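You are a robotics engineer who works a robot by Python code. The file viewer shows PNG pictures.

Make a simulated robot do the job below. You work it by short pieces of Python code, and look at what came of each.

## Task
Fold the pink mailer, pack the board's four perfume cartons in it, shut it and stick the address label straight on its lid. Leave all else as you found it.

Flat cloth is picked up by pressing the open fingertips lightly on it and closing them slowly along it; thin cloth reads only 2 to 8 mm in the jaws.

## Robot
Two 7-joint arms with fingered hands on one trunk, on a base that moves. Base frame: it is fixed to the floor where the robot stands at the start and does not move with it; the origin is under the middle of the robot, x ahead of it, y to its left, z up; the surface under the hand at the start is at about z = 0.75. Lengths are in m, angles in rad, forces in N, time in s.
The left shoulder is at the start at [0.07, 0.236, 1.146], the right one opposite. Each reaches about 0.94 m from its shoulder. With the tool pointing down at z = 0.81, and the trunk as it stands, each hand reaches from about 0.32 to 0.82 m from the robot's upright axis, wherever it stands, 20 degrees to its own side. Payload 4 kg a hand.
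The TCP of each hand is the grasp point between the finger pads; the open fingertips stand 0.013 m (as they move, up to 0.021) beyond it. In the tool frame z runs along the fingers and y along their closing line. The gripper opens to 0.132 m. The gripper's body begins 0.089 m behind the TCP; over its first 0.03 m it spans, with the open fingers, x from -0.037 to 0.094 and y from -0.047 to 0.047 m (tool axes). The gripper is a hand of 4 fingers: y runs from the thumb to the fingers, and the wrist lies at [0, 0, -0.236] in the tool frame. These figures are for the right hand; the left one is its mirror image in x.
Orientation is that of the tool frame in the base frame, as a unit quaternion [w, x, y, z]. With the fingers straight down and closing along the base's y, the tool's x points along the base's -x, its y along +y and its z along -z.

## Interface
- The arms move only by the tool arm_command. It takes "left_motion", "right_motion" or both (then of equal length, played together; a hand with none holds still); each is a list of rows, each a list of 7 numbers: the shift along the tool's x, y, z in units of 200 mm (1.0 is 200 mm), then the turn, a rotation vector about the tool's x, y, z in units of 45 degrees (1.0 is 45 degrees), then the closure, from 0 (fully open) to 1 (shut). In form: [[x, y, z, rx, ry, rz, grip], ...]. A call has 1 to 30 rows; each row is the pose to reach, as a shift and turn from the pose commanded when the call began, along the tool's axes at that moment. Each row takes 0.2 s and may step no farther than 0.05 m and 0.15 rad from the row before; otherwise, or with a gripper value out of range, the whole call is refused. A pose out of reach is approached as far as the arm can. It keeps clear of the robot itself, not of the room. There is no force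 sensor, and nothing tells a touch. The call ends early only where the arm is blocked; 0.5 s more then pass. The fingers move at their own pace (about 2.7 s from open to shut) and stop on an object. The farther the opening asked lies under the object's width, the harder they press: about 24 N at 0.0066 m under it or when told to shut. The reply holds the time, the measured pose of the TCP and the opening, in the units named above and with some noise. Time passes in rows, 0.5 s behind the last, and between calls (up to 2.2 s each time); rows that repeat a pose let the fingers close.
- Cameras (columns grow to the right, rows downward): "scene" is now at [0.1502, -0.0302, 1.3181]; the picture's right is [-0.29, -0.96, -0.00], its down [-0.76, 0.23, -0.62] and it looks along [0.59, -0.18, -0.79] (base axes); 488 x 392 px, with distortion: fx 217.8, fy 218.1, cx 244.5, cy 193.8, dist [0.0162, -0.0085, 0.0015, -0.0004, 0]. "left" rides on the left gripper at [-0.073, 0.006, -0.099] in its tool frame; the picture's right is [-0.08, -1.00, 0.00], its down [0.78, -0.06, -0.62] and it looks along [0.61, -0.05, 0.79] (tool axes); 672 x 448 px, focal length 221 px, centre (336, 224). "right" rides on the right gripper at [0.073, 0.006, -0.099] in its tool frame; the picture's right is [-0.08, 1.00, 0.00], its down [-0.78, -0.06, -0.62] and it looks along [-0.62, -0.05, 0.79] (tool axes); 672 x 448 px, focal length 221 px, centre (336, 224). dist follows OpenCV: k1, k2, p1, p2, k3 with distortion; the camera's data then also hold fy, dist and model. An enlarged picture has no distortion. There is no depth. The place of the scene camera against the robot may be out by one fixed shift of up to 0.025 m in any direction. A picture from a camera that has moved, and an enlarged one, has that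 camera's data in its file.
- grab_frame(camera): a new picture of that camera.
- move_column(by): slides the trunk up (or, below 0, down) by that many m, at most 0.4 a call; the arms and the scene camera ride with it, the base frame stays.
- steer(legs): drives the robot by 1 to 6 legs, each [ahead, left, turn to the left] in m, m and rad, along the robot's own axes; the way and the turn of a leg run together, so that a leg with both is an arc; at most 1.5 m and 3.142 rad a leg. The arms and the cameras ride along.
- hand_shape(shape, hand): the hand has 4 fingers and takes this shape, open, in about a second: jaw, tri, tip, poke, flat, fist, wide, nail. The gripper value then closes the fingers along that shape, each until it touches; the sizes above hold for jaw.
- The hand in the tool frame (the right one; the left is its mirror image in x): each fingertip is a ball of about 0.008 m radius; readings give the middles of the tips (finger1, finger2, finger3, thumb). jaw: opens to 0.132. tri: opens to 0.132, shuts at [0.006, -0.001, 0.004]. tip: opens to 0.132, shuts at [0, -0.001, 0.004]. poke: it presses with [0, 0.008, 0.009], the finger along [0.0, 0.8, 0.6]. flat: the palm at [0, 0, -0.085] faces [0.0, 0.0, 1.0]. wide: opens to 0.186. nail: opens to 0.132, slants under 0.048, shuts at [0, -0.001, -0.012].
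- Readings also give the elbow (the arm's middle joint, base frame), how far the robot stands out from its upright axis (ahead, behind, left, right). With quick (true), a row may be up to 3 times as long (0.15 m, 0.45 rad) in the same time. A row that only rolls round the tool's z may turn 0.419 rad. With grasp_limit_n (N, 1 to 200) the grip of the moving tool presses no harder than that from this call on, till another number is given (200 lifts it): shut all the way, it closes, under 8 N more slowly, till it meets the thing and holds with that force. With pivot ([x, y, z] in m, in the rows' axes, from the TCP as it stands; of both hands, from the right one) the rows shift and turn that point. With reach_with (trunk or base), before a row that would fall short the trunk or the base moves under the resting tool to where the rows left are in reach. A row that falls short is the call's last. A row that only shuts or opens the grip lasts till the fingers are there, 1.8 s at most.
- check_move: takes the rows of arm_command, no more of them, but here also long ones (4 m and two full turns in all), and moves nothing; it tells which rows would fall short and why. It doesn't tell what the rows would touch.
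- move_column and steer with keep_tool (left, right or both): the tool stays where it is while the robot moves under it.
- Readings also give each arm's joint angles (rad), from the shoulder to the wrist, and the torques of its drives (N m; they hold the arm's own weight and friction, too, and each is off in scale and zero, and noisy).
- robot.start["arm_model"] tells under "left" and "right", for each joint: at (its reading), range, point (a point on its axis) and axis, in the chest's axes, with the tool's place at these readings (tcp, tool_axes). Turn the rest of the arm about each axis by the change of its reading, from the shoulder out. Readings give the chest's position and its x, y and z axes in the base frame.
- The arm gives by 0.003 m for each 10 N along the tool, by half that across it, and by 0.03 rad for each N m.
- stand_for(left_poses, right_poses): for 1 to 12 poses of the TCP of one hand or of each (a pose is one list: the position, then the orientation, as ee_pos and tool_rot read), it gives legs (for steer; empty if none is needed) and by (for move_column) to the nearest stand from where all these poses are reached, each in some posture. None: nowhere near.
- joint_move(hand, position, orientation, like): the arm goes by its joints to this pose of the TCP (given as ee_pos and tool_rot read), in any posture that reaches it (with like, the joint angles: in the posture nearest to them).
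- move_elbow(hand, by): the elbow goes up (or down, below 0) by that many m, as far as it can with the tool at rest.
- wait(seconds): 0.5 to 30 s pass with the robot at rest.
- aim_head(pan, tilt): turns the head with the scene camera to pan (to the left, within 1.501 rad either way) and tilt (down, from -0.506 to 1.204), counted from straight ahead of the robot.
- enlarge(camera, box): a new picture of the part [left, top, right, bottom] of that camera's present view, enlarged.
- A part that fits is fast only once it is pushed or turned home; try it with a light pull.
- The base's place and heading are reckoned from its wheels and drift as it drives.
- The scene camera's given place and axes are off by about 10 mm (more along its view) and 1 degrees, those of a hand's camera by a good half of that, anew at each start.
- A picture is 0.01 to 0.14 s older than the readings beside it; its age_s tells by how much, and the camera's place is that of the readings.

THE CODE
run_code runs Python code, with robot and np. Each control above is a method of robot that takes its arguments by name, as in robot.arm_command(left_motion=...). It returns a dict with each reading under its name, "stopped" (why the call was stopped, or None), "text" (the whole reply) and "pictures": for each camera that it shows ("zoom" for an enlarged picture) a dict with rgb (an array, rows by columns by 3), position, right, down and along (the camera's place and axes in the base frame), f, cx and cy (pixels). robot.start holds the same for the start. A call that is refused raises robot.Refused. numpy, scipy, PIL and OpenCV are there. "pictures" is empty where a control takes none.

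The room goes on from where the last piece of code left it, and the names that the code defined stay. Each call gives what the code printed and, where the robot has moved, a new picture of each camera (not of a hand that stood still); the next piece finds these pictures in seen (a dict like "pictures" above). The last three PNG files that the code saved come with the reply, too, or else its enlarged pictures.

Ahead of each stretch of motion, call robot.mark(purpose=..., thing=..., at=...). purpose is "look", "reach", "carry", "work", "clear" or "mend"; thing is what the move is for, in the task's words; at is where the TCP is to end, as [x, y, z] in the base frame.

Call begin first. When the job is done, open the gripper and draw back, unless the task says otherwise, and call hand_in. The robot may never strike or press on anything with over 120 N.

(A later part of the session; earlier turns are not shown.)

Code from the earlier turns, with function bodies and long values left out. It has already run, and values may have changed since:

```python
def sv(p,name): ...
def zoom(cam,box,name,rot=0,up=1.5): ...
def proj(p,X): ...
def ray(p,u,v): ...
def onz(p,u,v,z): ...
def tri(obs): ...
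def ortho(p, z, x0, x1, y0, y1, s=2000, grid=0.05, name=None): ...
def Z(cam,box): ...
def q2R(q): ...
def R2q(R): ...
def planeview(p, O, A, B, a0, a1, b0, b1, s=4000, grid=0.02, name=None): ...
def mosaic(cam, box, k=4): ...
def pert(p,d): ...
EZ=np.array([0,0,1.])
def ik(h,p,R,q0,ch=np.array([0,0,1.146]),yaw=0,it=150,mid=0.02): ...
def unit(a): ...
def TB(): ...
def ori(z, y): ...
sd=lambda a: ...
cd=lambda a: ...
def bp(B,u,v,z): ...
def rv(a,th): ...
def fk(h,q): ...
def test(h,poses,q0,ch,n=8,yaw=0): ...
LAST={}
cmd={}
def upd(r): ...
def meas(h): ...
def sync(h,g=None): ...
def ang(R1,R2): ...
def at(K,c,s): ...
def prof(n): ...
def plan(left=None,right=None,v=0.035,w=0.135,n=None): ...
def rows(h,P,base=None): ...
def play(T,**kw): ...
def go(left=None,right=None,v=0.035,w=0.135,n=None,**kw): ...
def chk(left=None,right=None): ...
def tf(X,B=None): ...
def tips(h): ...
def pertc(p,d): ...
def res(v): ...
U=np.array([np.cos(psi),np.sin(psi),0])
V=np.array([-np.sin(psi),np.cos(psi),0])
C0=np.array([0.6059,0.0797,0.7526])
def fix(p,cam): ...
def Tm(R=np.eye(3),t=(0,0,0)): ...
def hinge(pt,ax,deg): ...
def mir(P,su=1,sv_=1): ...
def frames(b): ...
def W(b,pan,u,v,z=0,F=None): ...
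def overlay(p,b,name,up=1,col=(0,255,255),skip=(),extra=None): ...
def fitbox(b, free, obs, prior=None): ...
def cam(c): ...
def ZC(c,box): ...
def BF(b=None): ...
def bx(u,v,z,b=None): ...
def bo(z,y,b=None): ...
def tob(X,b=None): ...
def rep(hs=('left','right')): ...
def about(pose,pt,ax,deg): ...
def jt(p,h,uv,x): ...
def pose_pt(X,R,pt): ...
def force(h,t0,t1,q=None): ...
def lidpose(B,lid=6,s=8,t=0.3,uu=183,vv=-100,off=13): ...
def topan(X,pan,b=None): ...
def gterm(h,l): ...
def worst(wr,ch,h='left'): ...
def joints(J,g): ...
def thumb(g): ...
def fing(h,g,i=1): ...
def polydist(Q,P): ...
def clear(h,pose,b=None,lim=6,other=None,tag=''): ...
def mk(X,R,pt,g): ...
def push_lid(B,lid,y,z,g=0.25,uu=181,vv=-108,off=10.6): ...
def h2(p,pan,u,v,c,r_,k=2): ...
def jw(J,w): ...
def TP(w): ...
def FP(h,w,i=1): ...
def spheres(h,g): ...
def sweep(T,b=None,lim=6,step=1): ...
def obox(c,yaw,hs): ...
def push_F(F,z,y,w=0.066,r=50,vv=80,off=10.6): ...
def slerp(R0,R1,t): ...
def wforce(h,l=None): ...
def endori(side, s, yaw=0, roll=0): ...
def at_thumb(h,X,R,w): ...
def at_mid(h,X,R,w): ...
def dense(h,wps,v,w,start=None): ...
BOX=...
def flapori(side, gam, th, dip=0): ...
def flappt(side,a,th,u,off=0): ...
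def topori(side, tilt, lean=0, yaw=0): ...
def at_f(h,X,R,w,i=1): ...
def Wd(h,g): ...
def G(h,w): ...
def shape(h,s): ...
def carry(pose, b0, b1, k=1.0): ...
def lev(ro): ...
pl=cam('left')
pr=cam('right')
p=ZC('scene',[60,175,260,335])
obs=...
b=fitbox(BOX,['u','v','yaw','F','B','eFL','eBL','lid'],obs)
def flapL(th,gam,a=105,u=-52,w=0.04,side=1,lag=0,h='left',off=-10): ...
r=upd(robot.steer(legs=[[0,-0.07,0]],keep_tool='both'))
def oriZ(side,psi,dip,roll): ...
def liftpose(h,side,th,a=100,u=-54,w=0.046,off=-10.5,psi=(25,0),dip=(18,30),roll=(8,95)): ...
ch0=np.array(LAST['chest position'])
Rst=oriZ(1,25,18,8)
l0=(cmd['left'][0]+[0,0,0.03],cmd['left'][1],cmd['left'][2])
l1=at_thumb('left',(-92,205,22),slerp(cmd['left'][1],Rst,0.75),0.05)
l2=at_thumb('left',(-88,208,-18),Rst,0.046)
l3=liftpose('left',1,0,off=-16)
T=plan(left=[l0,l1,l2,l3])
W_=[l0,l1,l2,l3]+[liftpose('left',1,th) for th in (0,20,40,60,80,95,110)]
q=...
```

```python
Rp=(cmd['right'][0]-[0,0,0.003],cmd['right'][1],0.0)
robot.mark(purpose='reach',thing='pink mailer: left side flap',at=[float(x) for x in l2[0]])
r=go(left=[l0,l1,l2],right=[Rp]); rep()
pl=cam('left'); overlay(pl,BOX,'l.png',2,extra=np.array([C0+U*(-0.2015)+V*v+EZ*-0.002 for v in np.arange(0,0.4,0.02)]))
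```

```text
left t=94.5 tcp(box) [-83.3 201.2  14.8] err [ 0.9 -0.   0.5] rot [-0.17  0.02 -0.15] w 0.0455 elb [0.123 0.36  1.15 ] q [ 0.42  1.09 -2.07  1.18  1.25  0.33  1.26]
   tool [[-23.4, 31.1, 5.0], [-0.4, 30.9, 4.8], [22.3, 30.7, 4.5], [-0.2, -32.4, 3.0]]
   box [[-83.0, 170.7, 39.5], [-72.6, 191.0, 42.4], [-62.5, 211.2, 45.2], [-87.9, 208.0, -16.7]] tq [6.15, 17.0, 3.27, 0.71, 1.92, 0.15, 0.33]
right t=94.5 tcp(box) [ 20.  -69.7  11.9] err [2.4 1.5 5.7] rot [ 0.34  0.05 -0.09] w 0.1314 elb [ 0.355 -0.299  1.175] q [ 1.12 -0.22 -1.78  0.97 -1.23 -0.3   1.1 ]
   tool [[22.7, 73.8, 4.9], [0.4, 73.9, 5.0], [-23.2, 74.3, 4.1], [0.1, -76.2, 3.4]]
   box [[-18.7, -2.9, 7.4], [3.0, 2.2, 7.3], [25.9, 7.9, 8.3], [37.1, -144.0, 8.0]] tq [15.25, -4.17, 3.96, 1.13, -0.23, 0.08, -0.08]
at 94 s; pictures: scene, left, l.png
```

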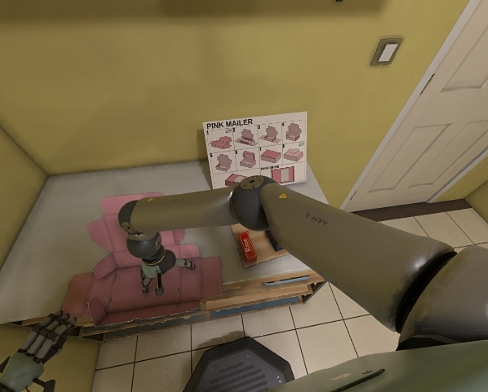

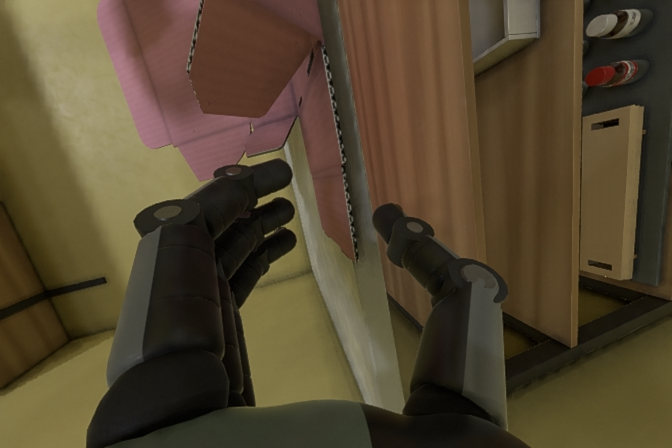

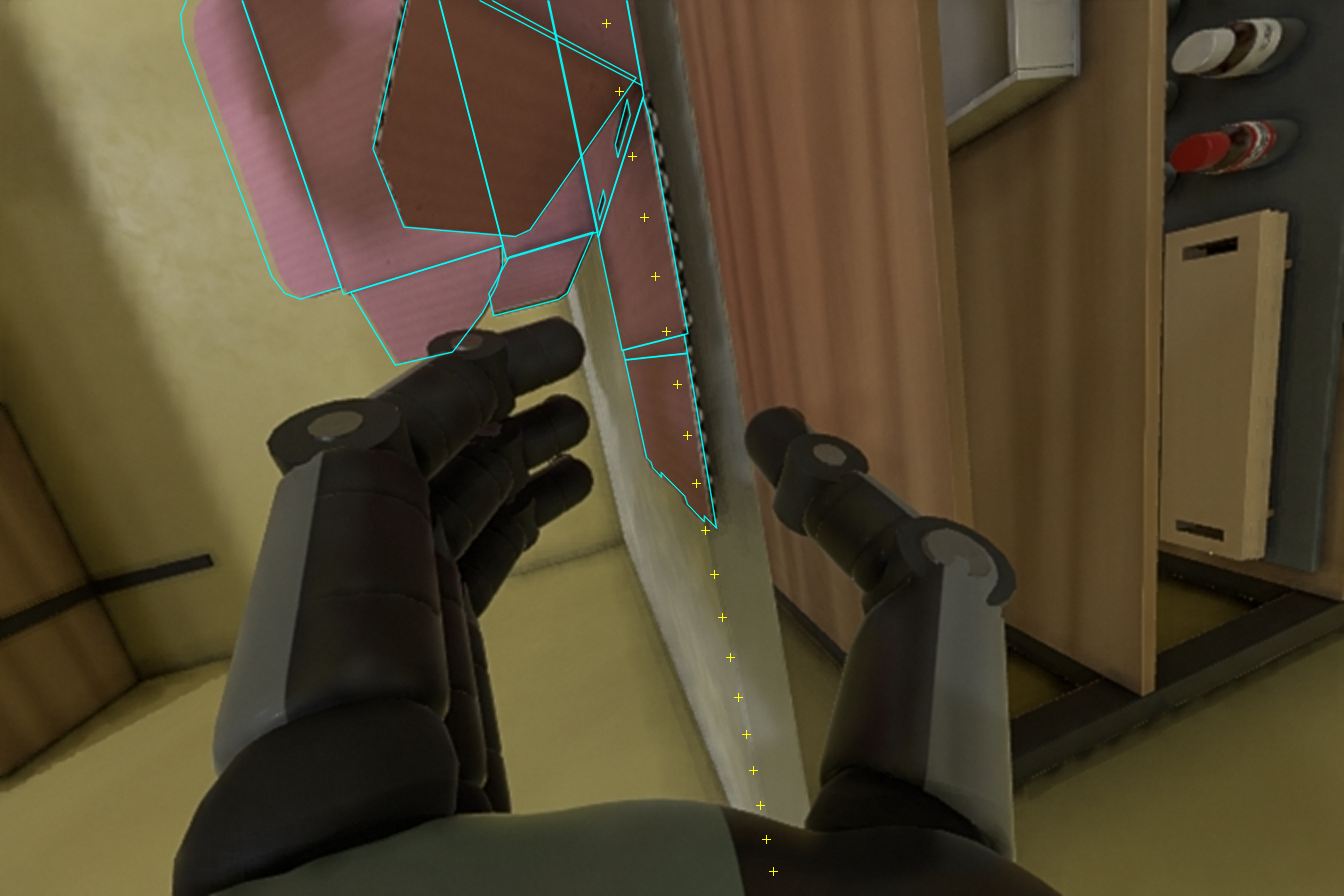

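```python
cmd['right'][0]=meas('right')[0]-[0,0,0.003]; cmd['right'][1]=meas('right')[1]
Rp=(cmd['right'][0]-[0,0,0.003],cmd['right'][1],0.0)
robot.mark(purpose='work',thing='pink mailer: fold the left side flap up',at=[float(x) for x in liftpose('left',1,110)[0]])
TL=plan(left=[l3+(0.018,)]+[liftpose('left',1,th)+(0.012 if th<=10 else 0.018,) for th in range(0,111,10)])
TR=plan(right=[Rp],n=2)['right']; n=len(TL['left']); TL['right']=TR+[TR[-1]]*(n-len(TR)); print(n)
r=play(TL); BOX.update(oL=110,eFL=110,eBL=110); rep()
pl=cam('left'); p=ZC('scene',[40,180,240,340]); overlay(pl,BOX,'l.png',2); overlay(p,BOX,'s.png',2)
```

```text
15
left t=98.0 tcp(box) [-59.5  51.3  97.6] err [-0.6  0.6  0.5] rot [-0.14  0.12  0.13] w 0.0474 elb [0.138 0.364 1.162] q [ 0.53  1.1  -2.07  2.14  1.25 -0.52 -0.95]
   tool [[-23.4, 31.1, 5.0], [-0.4, 30.9, 4.8], [22.3, 30.7, 4.5], [0.6, -33.4, 3.4]]
   box [[-68.2, 22.3, 72.7], [-56.9, 20.6, 92.6], [-45.8, 18.9, 112.3], [-54.9, 84.6, 98.8]] tq [7.04, 8.71, 3.53, 6.84, 0.45, 1.02, 0.31]
right t=98.0 tcp(box) [ 20.2 -69.5  11.5] err [0.2 0.2 5.6] rot [ 0.13 -0.1   0.23] w 0.1323 elb [ 0.358 -0.297  1.175] q [ 1.12 -0.22 -1.78  0.96 -1.22 -0.3   1.09]
   tool [[22.7, 73.8, 4.9], [-0.3, 73.8, 6.0], [-22.5, 74.1, 4.8], [0.4, -76.1, 3.9]]
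   box [[-18.8, -2.8, 7.1], [3.6, 2.5, 6.1], [25.1, 7.8, 7.3], [37.3, -143.6, 7.0]] tq [12.56, -3.82, 2.87, 1.18, 0.56, -0.01, -0.01]
at 98 s; pictures: scene, left, l.png, s.png
```

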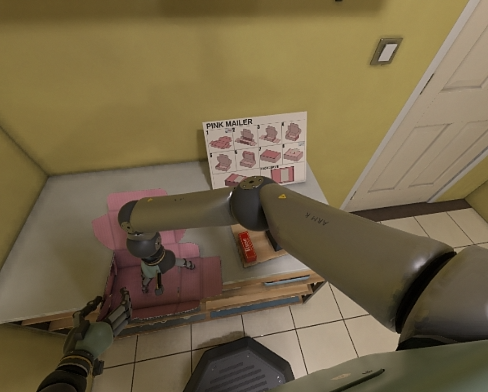

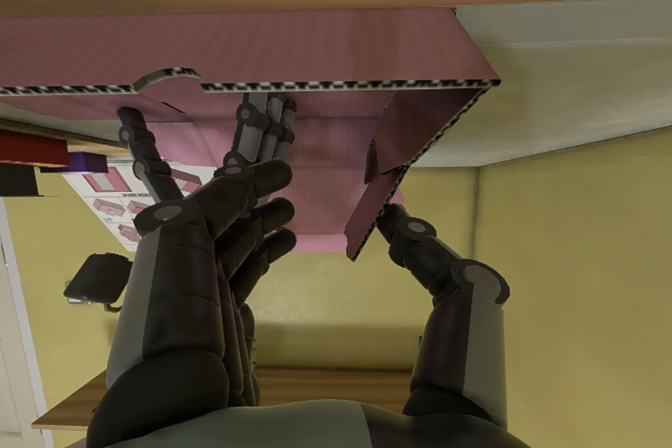

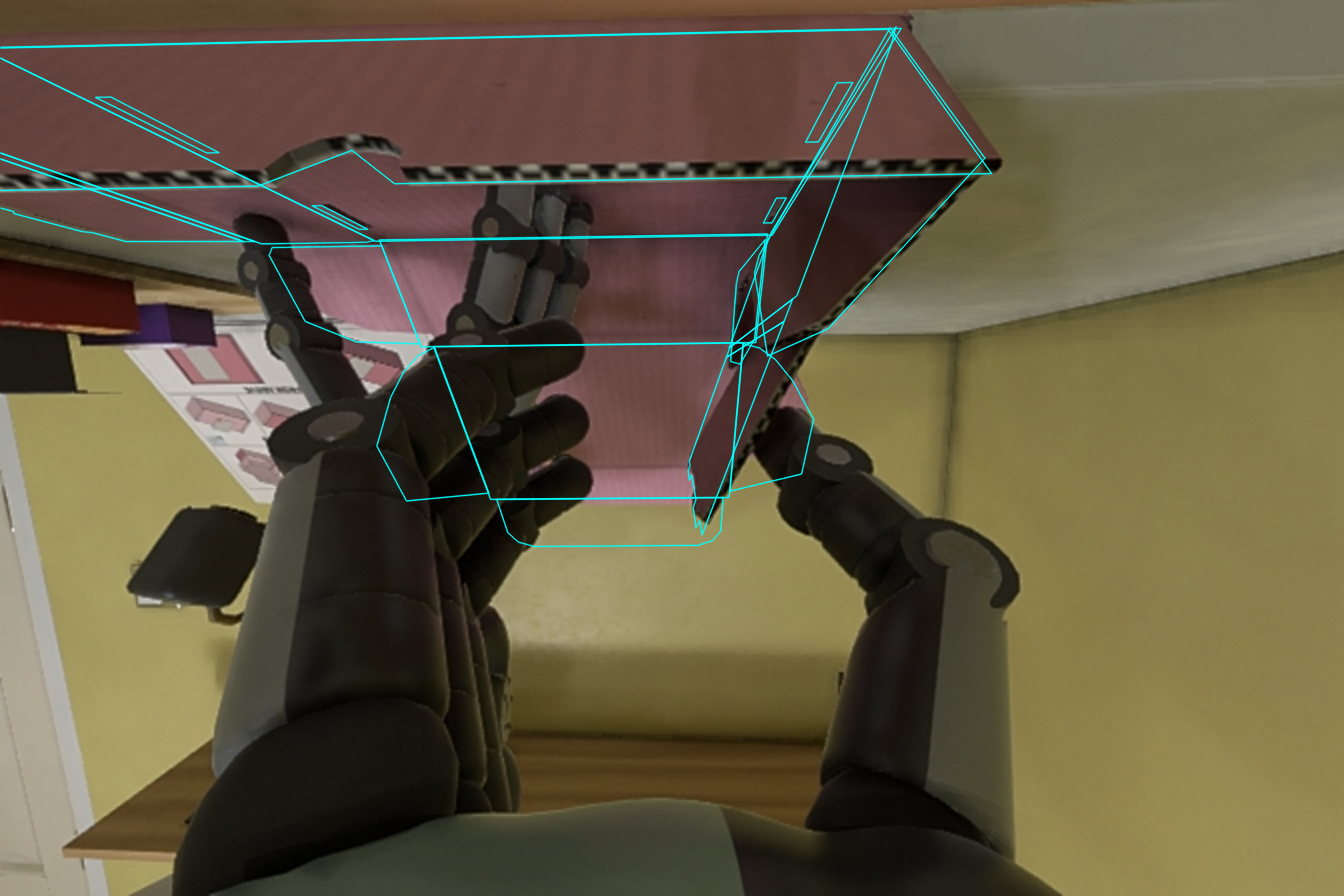

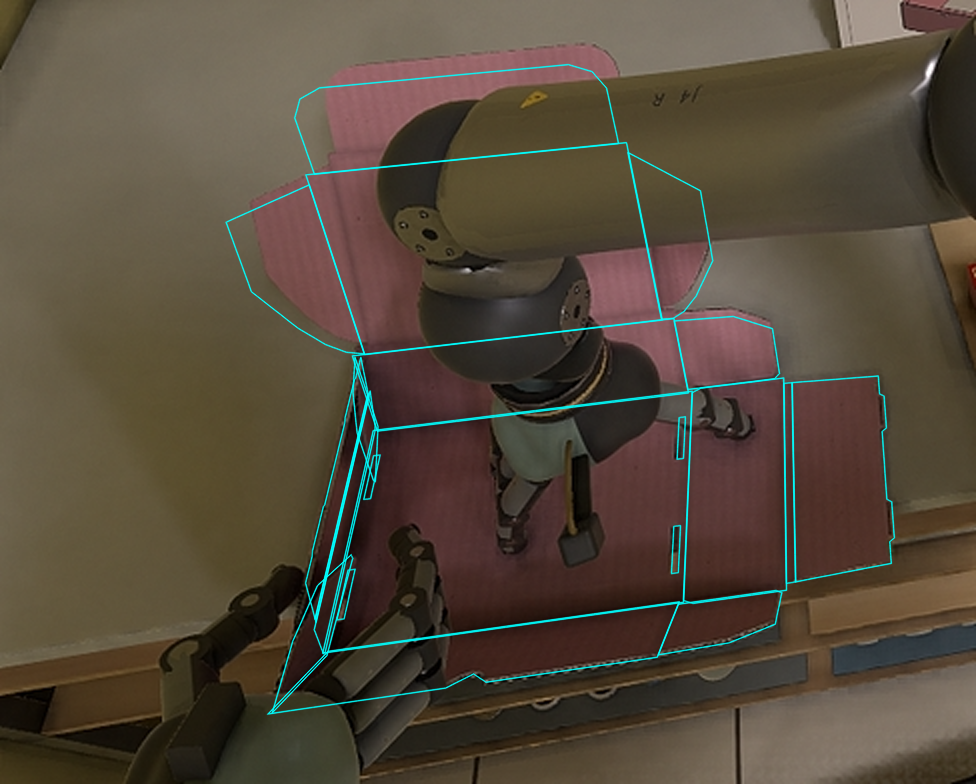

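```python
def innerpt(side,o,sp,a,u,off=0):
    # a: from the spine's middle along the inner wall; o: outer wall angle; sp: both spine creases together
    S=np.array([108+64.2*cd(o)+2.9*cd(o+sp/2)*2,64.2*sd(o)+2.9*sd(o+sp/2)*2]); t=o+sp
    P=S+a*np.array([cd(t),sd(t)])+off*np.array([-sd(t),cd(t)]); return np.array([u,side*P[0],P[1]])
def pinchpose(h,side,o,sp,a=44,u=-50,gam=42,w=0.0,lead=0,off=-10):
    return mk(bx(*innerpt(side,o,sp,a,u,off)),bo(*flapori(side,gam,o+sp+lead)),TP(max(w,0.002)),G(h,w))
BOX.update(B=54)
for gam in (35,45,55):
  for o,sp in ((95,0),(75,35),(55,65),(45,85)):
    e=72 if o<60 else 85 if o<85 else 95
    clear('left',pinchpose('left',1,o,sp,gam=gam,lead=8),dict(BOX,oL=o,sL=sp/2,iL=sp/2,eFL=e,eBL=e-5),lim=7,other=tuple(cmd['right']),tag='g%d o%d sp%d'%(gam,o,sp))
chk(left=[pinchpose('left',1,o,sp,gam=45,lead=8) for o,sp in ((95,0),(75,35),(55,65),(45,85))]);
```

```text
g35 o95 sp0 [-53, 97, 114] f1T-iL:-3 f2T-iL:-0 f3T-iL:2 thT-iL:-1
g35 o75 sp35 [-53, 108, 109] f1d-eFL:6 f1T-iL:-3 f2T-iL:-0 f3T-iL:2 thT-iL:-1
g35 o55 sp65 [-53, 122, 97] f1d-eFL:-8 f1T-iL:-3 f2T-iL:-0 f3T-iL:2 thT-iL:-0
g35 o45 sp85 [-53, 124, 85] f1m-F:2 f1d-eFL:-8 f2T-eFL:-3 f1T-iL:-3 f2T-iL:-1 f3T-iL:2 thT-iL:-0
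g45 o95 sp0 [-53, 97, 115] f1T-iL:-2 f2T-iL:-0 f3T-iL:2 thT-iL:-1
g45 o75 sp35 [-53, 108, 110] f1T-iL:-3 f2T-iL:-0 f3T-iL:2 thT-iL:-1
g45 o55 sp65 [-53, 121, 97] f1d-eFL:-4 f1T-iL:-3 f2T-iL:-0 f3T-iL:2 thT-iL:-0
g45 o45 sp85 [-53, 124, 85] f1d-eFL:-8 f2T-eFL:-3 f1T-iL:-3 f2T-iL:-1 f3T-iL:2 thT-iL:-0
g55 o95 sp0 [-52, 97, 115] f1T-iL:-1 f2T-iL:-0 f3T-iL:2 thT-iL:-1
g55 o75 sp35 [-52, 107, 110] f1T-iL:-1 f2T-iL:-0 f3T-iL:1 thT-iL:-1
g55 o55 sp65 [-52, 121, 97] f1d-eFL:-1 f1T-iL:-2 f2T-iL:-0 f3T-iL:1 thT-iL:-0
g55 o45 sp85 [-52, 123, 85] f1d-eFL:-9 f2T-eFL:-3 f1T-iL:-2 f2T-iL:-1 f3T-iL:1 thT-iL:-0
every row is in reach
left fingertips at the last pose, as now bent (base frame): [[0.381, 0.155, 0.801], [0.395, 0.141, 0.812], [0.41, 0.127, 0.823], [0.4, 0.182, 0.86]]
at 98 s; pictures: scene
```

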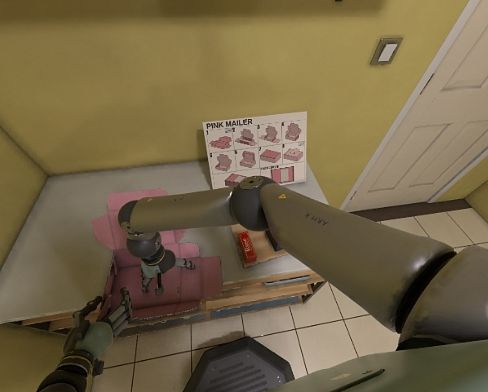

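```python
kw=dict(a=46,u=-43,gam=45)
wA=mk(bx(*innerpt(1,98,4,42,-46,-10)),bo(*flapori(1,42,104)),TP(0.012),G('left',0.012))
wB=pinchpose('left',1,93,4,lead=2,**kw)
robot.mark(purpose='work',thing='pink mailer: crease the left double fold',at=[float(x) for x in pinchpose('left',1,52,76,lead=8,**kw)[0]])
r=go(left=[wA,wB]); rep(('left',))
pl=cam('left'); overlay(pl,dict(BOX,oL=93,sL=2,iL=2,eFL=92,eBL=92),'l.png',2)
```

```text
left t=100.4 tcp(box) [-47.5  97.9 119. ] err [-1.7  0.8  1.2] rot [-0.09 -0.05  0.06] w 0.0118 elb [0.127 0.397 1.23 ] q [ 0.74  1.31 -1.97  2.31  0.75 -0.88 -0.72]
   tool [[-23.1, 8.8, 2.4], [-0.1, 10.2, 3.2], [22.9, 9.7, 3.4], [0.2, -5.9, -1.5]]
   box [[-62.2, 91.9, 99.8], [-45.3, 88.1, 115.1], [-28.9, 86.2, 131.1], [-48.5, 103.5, 121.1]] tq [7.5, 10.89, 5.41, 5.71, 0.59, 0.29, 0.31]
at 100 s; pictures: scene, left, l.png
```

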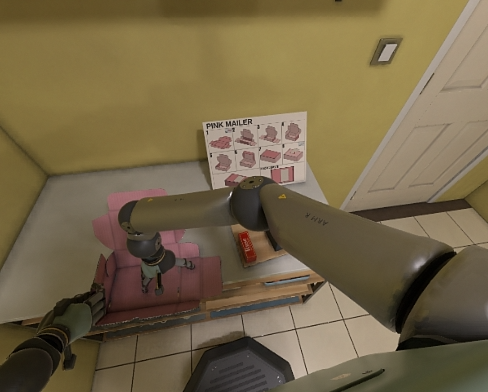

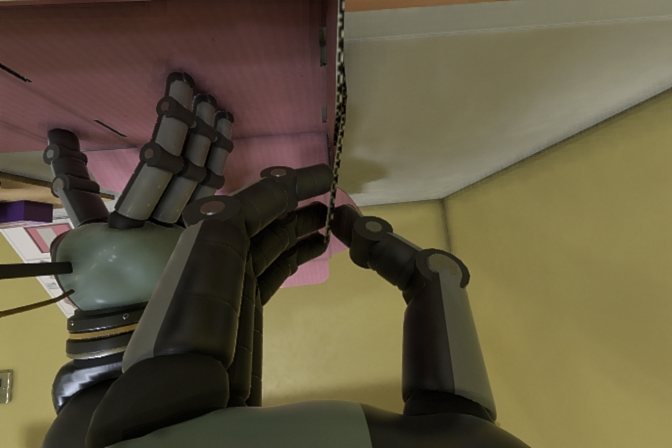

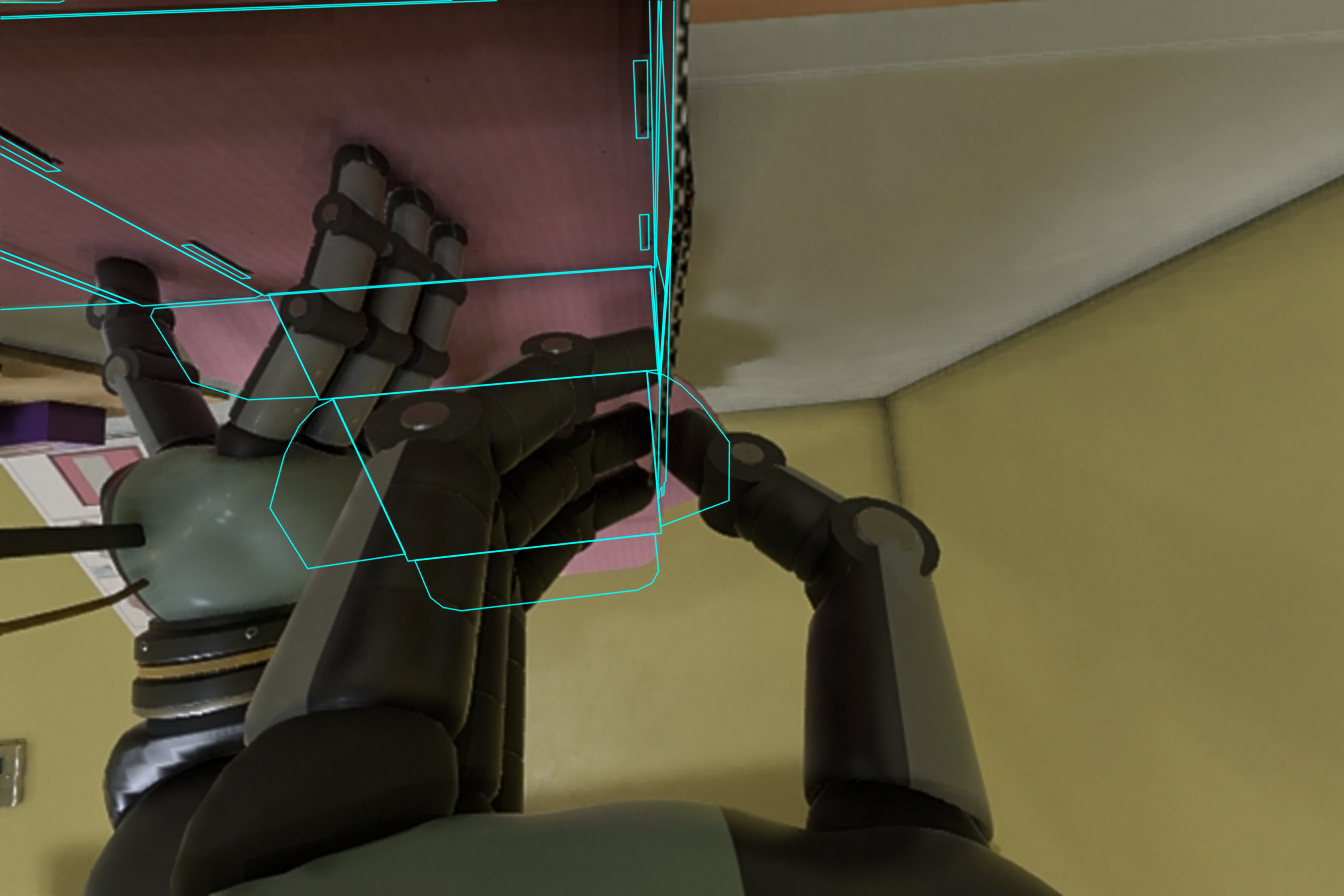

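```python
seq=[(84,20,5),(74,38,8),(63,56,9),(55,70,10),(50,82,10)]
r=go(left=[pinchpose('left',1,o,sp,lead=ld,**kw)+(0.012,) for o,sp,ld in seq],w=0.09); rep()
pl=cam('left'); overlay(pl,dict(BOX,oL=50,sL=41,iL=41,eFL=80,eBL=65),'l.png',2)
p=ZC('scene',[40,180,240,340]); overlay(p,dict(BOX,oL=50,sL=41,iL=41,eFL=80,eBL=65),'s.png',2)
```

```text
left t=103.0 tcp(box) [-47.3 114.3  95.6] err [-1.6 -2.5  6.7] rot [-0.92 -0.47  0.33] w 0.0095 elb [0.005 0.245 1.029] q [-0.24  0.61 -0.96  2.    1.46 -0.58 -2.38]
   tool [[-22.7, 10.4, 3.5], [-0.3, 6.4, 2.4], [22.4, 4.9, 1.7], [0.2, -7.4, 0.6]]
   box [[-60.8, 122.1, 75.8], [-45.8, 111.7, 89.4], [-30.2, 99.9, 101.1], [-46.8, 119.1, 101.2]] tq [-1.6, 5.91, 1.41, 2.35, -0.4, -2.1, -0.05]
right t=103.0 tcp(box) [ 20.2 -69.4  11.7] err [0.2 0.3 5.8] rot [-0.08 -0.24 -0.12] w 0.1318 elb [ 0.354 -0.294  1.176] q [ 1.12 -0.23 -1.78  0.94 -1.22 -0.3   1.09]
   tool [[22.7, 73.8, 4.9], [0.3, 74.1, 4.2], [-22.5, 74.1, 4.8], [0.2, -76.2, 4.1]]
   box [[-18.4, -2.5, 7.0], [3.4, 2.8, 7.8], [25.6, 7.9, 7.3], [37.0, -143.7, 7.3]] tq [12.02, -3.4, 2.26, 1.38, -0.35, 0.33, -0.1]
at 103 s; pictures: scene, left, l.png, s.png
```

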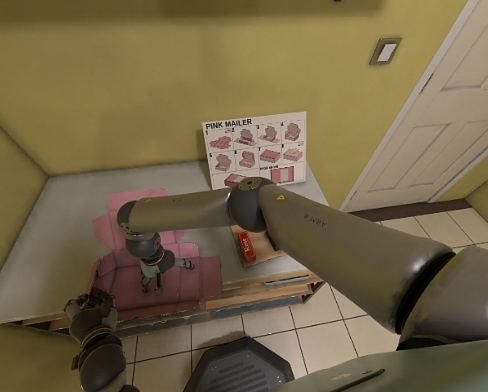

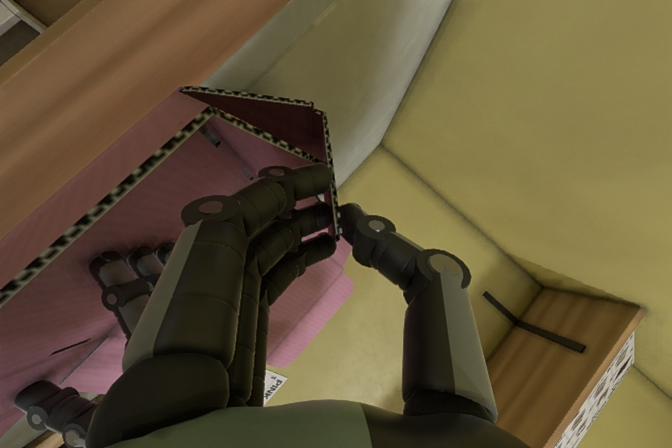

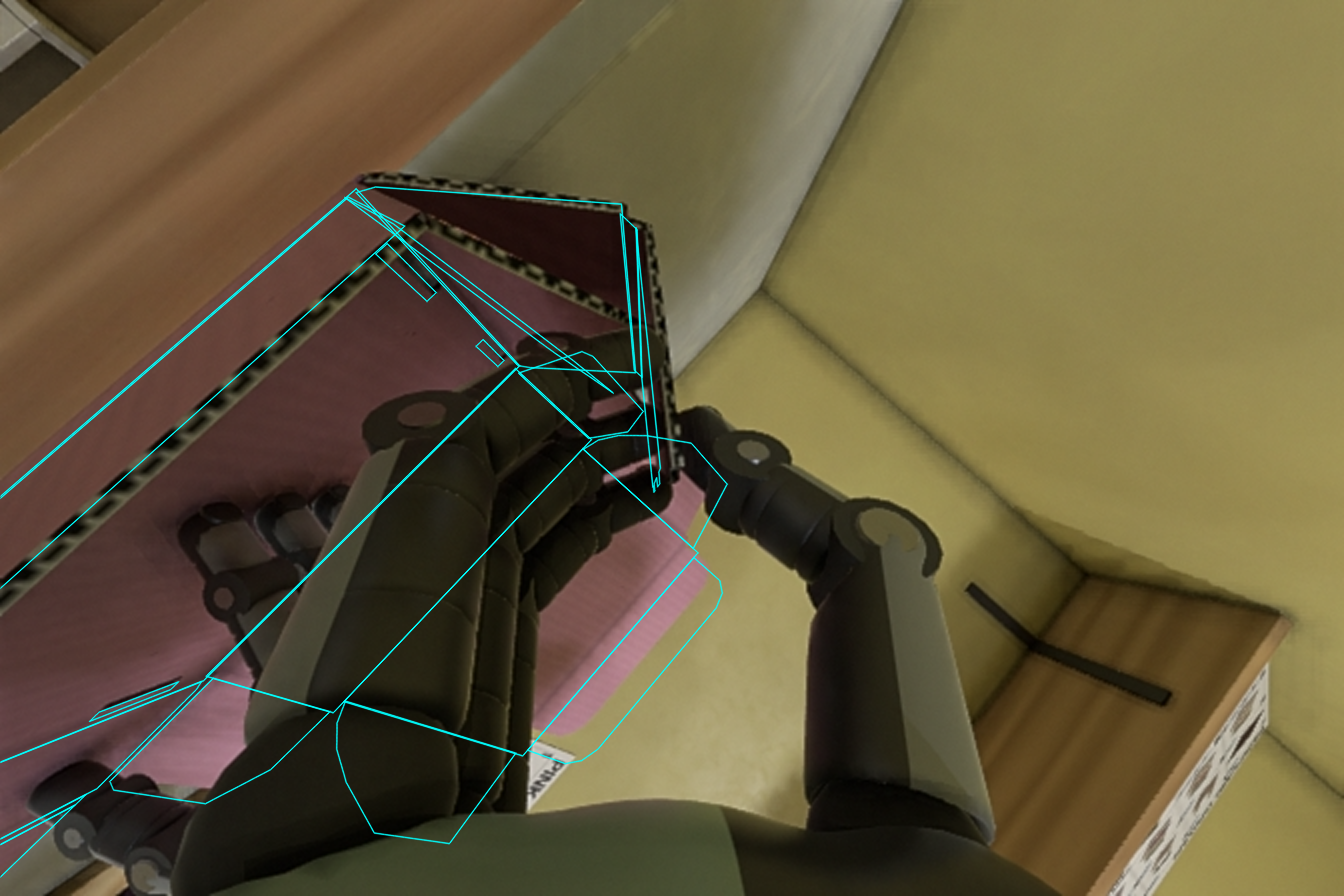

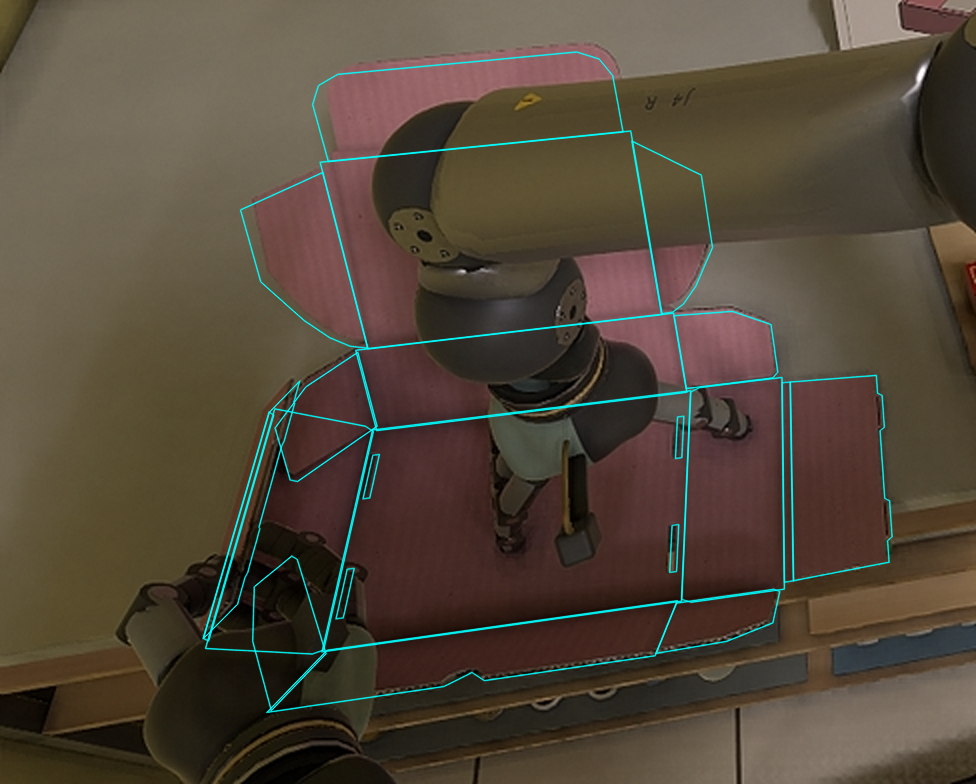

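```python
def earpt(side,sig,th,e,d,h,off=9.5):
    n=d*sd(e)-off*cd(e); s=105.3+d*cd(e)+off*sd(e)
    return np.array([sig*(69+h*cd(th)-n*sd(th)),side*s,h*sd(th)+n*cd(th)])
BOX.update(oL=56,sL=20,iL=20,eFL=72,eBL=60,B=52,F=50)
Rel=[pinchpose('left',1,57,64,lead=6,**kw),pinchpose('left',1,60,38,lead=0,**kw)]
Rel.append(mk(bx(*innerpt(1,60,38,50,-43,-16)),Rel[-1][1],TP(0.02),G('left',0.02)))
Rt=topori(1,0)
Lw=[mk(bx(-40,150,150),slerp(Rel[-1][1],Rt,0.3),TP(0.04),G('left',0.04)),
    mk(bx(-15,100,135),slerp(Rel[-1][1],Rt,0.8),TP(0.08),G('left',0.08)),
    at_thumb('left',(-3,72,60),Rt,0.10),at_thumb('left',(-3,72,16),Rt,0.10)]
RF=endori(-1,26,12,0); wS=0.04
Rw=[(cmd['right'][0]+[0,0,0.03],cmd['right'][1],0.05),(bx(0,-130,95),slerp(cmd['right'][1],RF,0.15),0.3),(bx(-40,-195,85),slerp(cmd['right'][1],RF,0.65),G('right',wS)),
    at_thumb('right',(-106,-192,28),RF,wS),at_thumb('right',earpt(-1,-1,50,0,46,28,18),RF,wS)]
T=plan(left=Rel+Lw,right=Rw); print(len(T['left'])); sweep(T,BOX,lim=6)
chk(left=Rel+Lw,right=Rw);
```

```text
21
L0 [-46, 117, 91] f1d-eFL:-9 thm-iL:3
R0 [20, -70, 23] 
L1 [-46, 117, 96] f1d-eFL:-5 thm-iL:0
R1 [16, -81, 47] 
L2 [-46, 118, 100] f1T-eFL:-1 thd-iL:-2
R2 [11, -98, 64] 
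L3 [-46, 122, 103] f1T-eFL:1 thd-iL:-8
R3 [5, -116, 82] 
L4 [-46, 126, 105] f1T-eFL:3 thd-iL:-10
R4 [-1, -132, 95] 
L5 [-46, 129, 107] f1T-eFL:5 thT-iL:-9
R5 [-6, -139, 94] 
L6 [-46, 133, 109] f1T-iL:5 f2T-iL:6 thT-iL:-7
R6 [-11, -147, 92] 
L7 [-46, 132, 111] thT-iL:-4
R7 [-15, -155, 91] 
L8 [-46, 131, 112] thT-iL:-1
R8 [-20, -162, 90] 
L9 [-45, 127, 123] thT-iL:2
R9 [-25, -170, 89] 
L10 [-43, 123, 139] 
R10 [-29, -178, 88] 
L11 [-41, 115, 150] 
R11 [-34, -186, 86] 
L12 [-35, 100, 147] 
R12 [-39, -193, 85] 
L13 [-29, 84, 144] 
R13 [-45, -196, 78] 
L14 [-23, 69, 141] 
R14 [-51, -197, 69] 
L15 [-18, 54, 138] 
R15 [-57, -198, 59] 
L16 [-13, 40, 118] 
R16 [-64, -199, 50] 
L17 [-8, 26, 91] 
R17 [-70, -200, 41] 
L18 [-3, 13, 65] 
R18 [-76, -202, 31] f3T-iR:1
L19 [-3, 12, 35] 
R19 [-74, -176, 18] thT-eFR:5 f3T-sR:1 f3d-iR:-9 f3d-table:3
L20 [-3, 12, 20] 
R20 [-72, -161, 12] f2T-oR:1 f3d-oR:1 f2d-sR:4 f3d-sR:-2 f3m-iR:-9 f3m-table:-1
every row is in reach
left fingertips at the last pose, as now bent (base frame): [[0.403, 0.035, 0.769], [0.427, 0.035, 0.769], [0.45, 0.033, 0.77], [0.429, 0.05, 0.772]]
right fingertips at the last pose, as now bent (base frame): [[0.408, -0.133, 0.783], [0.404, -0.143, 0.763], [0.401, -0.152, 0.742], [0.264, -0.092, 0.763]]
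at 103 s; pictures: scene
```

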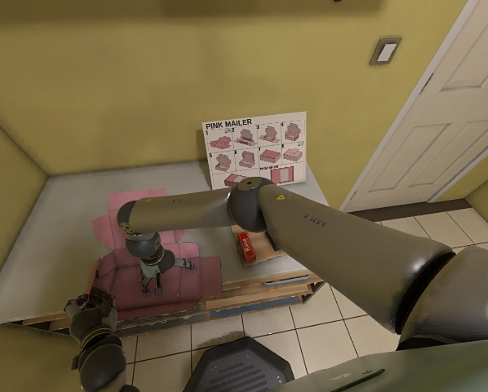

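```python
robot.mark(purpose='clear',thing='pink mailer: left side flap',at=[float(x) for x in Lw[0][0]])
r=go(left=[Rel[0]+(0.015,),Rel[1]+(0.015,),Rel[2],Lw[0]]); rep()
pl=cam('left'); overlay(pl,BOX,'l.png',2)
p=ZC('scene',[40,180,240,340]); overlay(p,BOX,'s.png',2)
```

```text
left t=105.8 tcp(box) [-42.1 120.7 150.4] err [ 0.4  0.8 -0.1] rot [-0.2  -0.18 -0.1 ] w 0.0344 elb [0.076 0.402 1.236] q [-0.12  1.35 -0.44  2.37 -0.7  -0.85  0.16]
   tool [[-23.4, 25.8, 4.9], [0.6, 24.9, 4.9], [22.9, 24.1, 4.8], [0.2, -25.4, 2.9]]
   box [[-59.8, 96.8, 131.6], [-39.3, 96.2, 144.2], [-20.4, 95.7, 156.0], [-40.1, 146.2, 150.5]] tq [8.35, 14.22, 8.52, 4.4, 0.86, -0.04, 0.27]
right t=105.8 tcp(box) [ 19.7 -68.7  11.5] err [-0.3  1.1  5.6] rot [ 0.02 -0.11 -0.11] w 0.1318 elb [ 0.357 -0.297  1.176] q [ 1.12 -0.22 -1.78  0.96 -1.23 -0.3   1.1 ]
   tool [[22.7, 73.8, 4.9], [0.3, 74.1, 4.2], [-22.5, 74.1, 4.8], [0.2, -76.2, 4.1]]
   box [[-18.9, -1.8, 7.0], [2.8, 3.5, 7.7], [25.1, 8.6, 7.2], [36.5, -143.0, 6.9]] tq [12.03, -3.2, 2.78, 1.49, 0.38, 0.11, -0.17]
at 106 s; pictures: scene, left, l.png, s.png
```

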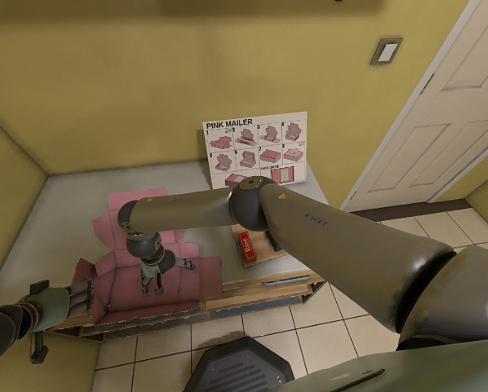

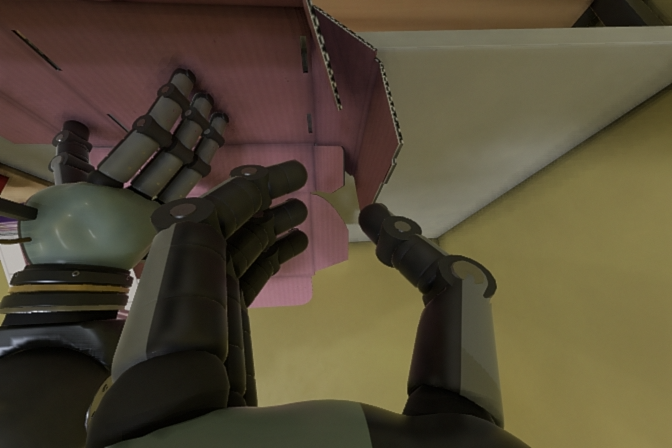

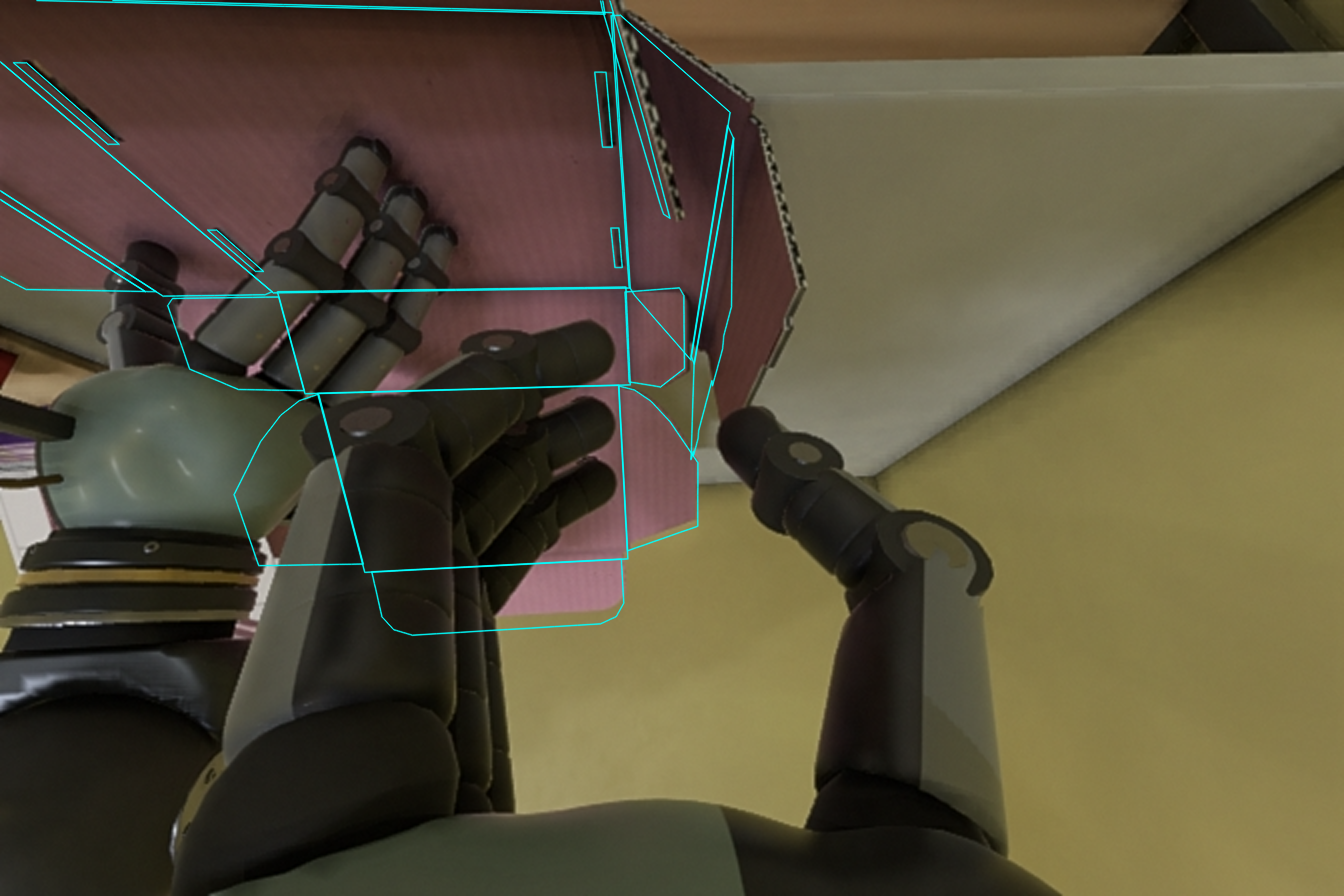

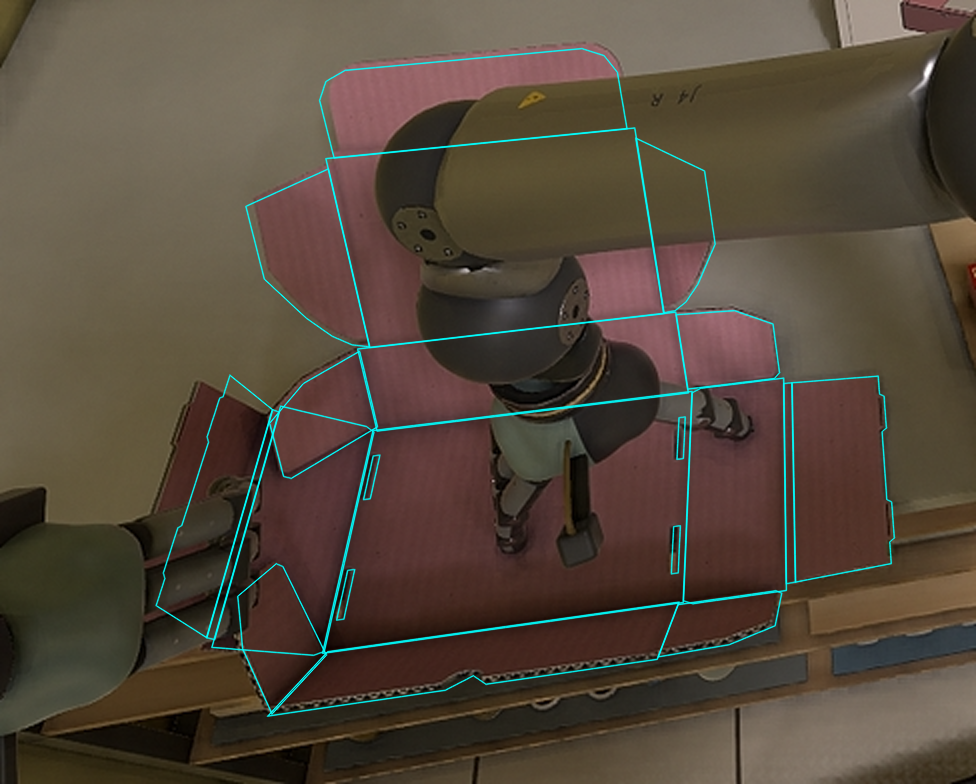

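```python
obs=[h2(pl,'oL',-70.5,172.2,752,100),h2(pl,'iL',-63.3,239.2,803,285),h2(pl,'iL',-66.3,178,756,118),h2(p,'iL',63.3,239.2,199,381),h2(pl,'eBL',76,170,684,290),h2(pl,'eFL',-76,170,678,213),h2(pl,'base',51,104,622,267),h2(pl,'base',-22,104,613,147),h2(pl,'base',-51,-99.7,28,62),h2(pl,'base',22,-99.7,219,229)]
b=fitbox(dict(BOX,oL=48,sL=16,iL=16),['oL','sL','iL','eBL','eFL'],obs,prior={'sL':0.2,'iL':0.2}); BOX.update(b,B=50)
RF=endori(-1,24,12,28); wS=0.04
def strokeF(e,off=9.5,d=46,h=30):
    th=np.interp(e,[0,15,50,90,125],[51,60,60,54,50]); R=slerp(RF,endori(-1,24,5,10),np.clip(e/110,0,1))
    return at_thumb('right',earpt(-1,-1,th,e,d,h,off),R,wS),th
Rw=[(cmd['right'][0]+[0,0,0.03],cmd['right'][1],0.05),(bx(0,-130,95),slerp(cmd['right'][1],RF,0.15),0.3),(bx(-45,-195,90),slerp(cmd['right'][1],RF,0.65),G('right',wS)),
    at_thumb('right',(-108,-192,24),RF,wS),strokeF(0,off=18)[0]]
Lw2=[Lw[1],Lw[2],Lw[3],at_thumb('left',(-3,72,2.5),Rt,0.10)+(0.008,)]
T=plan(left=Lw2,right=Rw); print(len(T['left'])); sweep(T,BOX,lim=7)
for e in (0,15,30,50,70,90,110,125):
    ps_,th=strokeF(e); clear('right',ps_,dict(BOX,F=th,eFR=e),lim=6,other=Lw2[-1][:3],tag='e%d'%e)
chk(left=[x[:3] for x in Lw2],right=Rw+[strokeF(e)[0] for e in (30,70,125)]);
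```

```text
{'oL': 47.2, 'sL': 19.3, 'iL': 18.3, 'eBL': 59.7, 'eFL': 66.9} res [0.5 0.7 3.1 1.1 2.6 2.5 0.1 0.6 1.  1.4]
19
L0 [-41, 115, 150] 
R0 [20, -70, 22] 
L1 [-37, 106, 148] 
R1 [17, -80, 46] 
L2 [-34, 97, 146] 
R2 [11, -98, 63] 
L3 [-30, 88, 145] 
R3 [5, -115, 81] 
L4 [-27, 79, 143] 
R4 [-1, -132, 95] 
L5 [-23, 69, 141] 
R5 [-7, -140, 94] 
L6 [-20, 60, 139] 
R6 [-13, -149, 94] 
L7 [-16, 51, 138] 
R7 [-20, -158, 93] 
L8 [-14, 43, 124] 
R8 [-26, -167, 92] 
L9 [-11, 35, 108] 
R9 [-32, -176, 91] 
L10 [-8, 26, 92] 
R10 [-38, -185, 91] 
L11 [-5, 18, 76] 
R11 [-44, -194, 90] 
L12 [-3, 12, 60] 
R12 [-51, -195, 81] 
L13 [-3, 12, 42] 
R13 [-58, -195, 71] 
L14 [-3, 12, 24] 
R14 [-66, -196, 60] 
L15 [-3, 12, 17] f1T-base:4 f2T-base:4 f3T-base:4 thT-base:4 f1T-table:6 f2T-table:6 f3T-table:6 thT-table:6
R15 [-73, -196, 50] 
L16 [-3, 12, 13] f1T-base:-0 f2T-base:-0 f3T-base:-0 thT-base:-0 f1T-table:2 f2T-table:2 f3T-table:2 thT-table:2
R16 [-80, -196, 40] 
L17 [-3, 12, 9] f1T-base:-4 f2T-base:-4 f3T-base:-4 thT-base:-4 f1T-table:-2 f2T-table:-2 f3T-table:-2 thT-table:-2
R17 [-77, -171, 30] thT-eFR:6
L18 [-3, 12, 7] f1T-base:-6 f2T-base:-6 f3T-base:-6 thT-base:-7 f1T-table:-4 f2T-table:-4 f3T-table:-4 thT-table:-4
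R18 [-75, -155, 26] 
e0 [-69, -155, 31] thT-eFR:-1
e15 [-54, -156, 40] thT-eFR:-1
e30 [-44, -154, 45] thT-eFR:-1
e50 [-31, -146, 51] thT-eFR:-1
e70 [-23, -134, 56] thT-eFR:-0
e90 [-20, -119, 59] thT-eFR:-0
e110 [-22, -103, 58] thT-eFR:-0
e125 [-26, -91, 57] thT-eFR:-0
every row is in reach
left fingertips at the last pose, as now bent (base frame): [[0.401, 0.02, 0.754], [0.424, 0.017, 0.754], [0.447, 0.014, 0.754], [0.431, 0.066, 0.756]]
right fingertips at the last pose, as now bent (base frame): [[0.461, -0.056, 0.839], [0.463, -0.066, 0.818], [0.464, -0.076, 0.798], [0.317, -0.043, 0.797]]
at 106 s; pictures: scene
```

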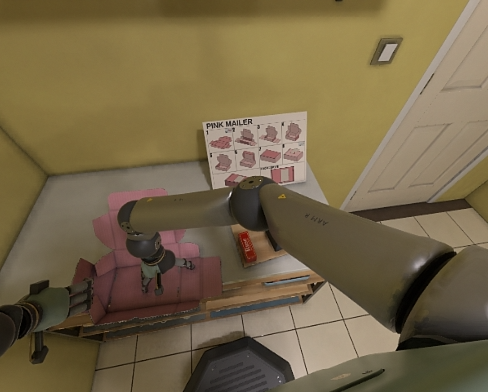

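```python
Lw2=[Lw[1],at_thumb('left',(-3,82,70),Rt,0.115),at_thumb('left',(-3,82,16),Rt,0.115),at_thumb('left',(-3,82,2.5),Rt,0.115)+(0.009,)]
robot.mark(purpose='reach',thing='pink mailer: base and front right ear',at=[float(x) for x in Rw[-1][0]])
r=go(left=Lw2,right=Rw); rep()
pr=cam('right'); overlay(pr,BOX,'r.png',2); pl=cam('left'); overlay(pl,BOX,'l.png',2)
```

```text
left t=110.1 tcp(box) [-4.4 15.3 12.7] err [-1.4  0.9  6.1] rot [-0.35  0.1  -0.27] w 0.1149 elb [0.304 0.274 1.19 ] q [ 1.08  0.73 -1.68  1.69 -1.16 -0.4   0.74]
   tool [[-23.2, 65.6, 4.4], [-0.2, 65.9, 5.1], [23.0, 65.6, 5.2], [-0.3, -67.6, 3.2]]
   box [[-28.0, -50.2, 8.7], [-5.0, -50.6, 8.0], [18.2, -50.4, 7.9], [-4.4, 82.9, 9.1]] tq [14.49, 3.04, 6.69, 1.42, 1.41, -0.38, 0.22]
right t=110.1 tcp(box) [ -77.3 -155.4   24.6] err [-2.1 -0.1 -1. ] rot [ 0.12 -0.24 -0.  ] w 0.0396 elb [ 0.147 -0.609  1.053] q [ 0.3   0.71 -1.44  1.76  0.06  0.02  1.57]
   tool [[23.1, 28.4, 5.1], [0.2, 27.9, 5.1], [-22.7, 27.9, 5.3], [-0.5, -28.9, 3.7]]
   box [[-58.5, -140.9, 53.0], [-50.8, -151.2, 33.9], [-42.7, -161.2, 15.1], [-102.8, -151.9, 11.1]] tq [7.87, 3.84, 3.75, 7.25, 0.71, 0.75, -0.05]
at 110 s; pictures: scene, right, left, r.png, l.png
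```

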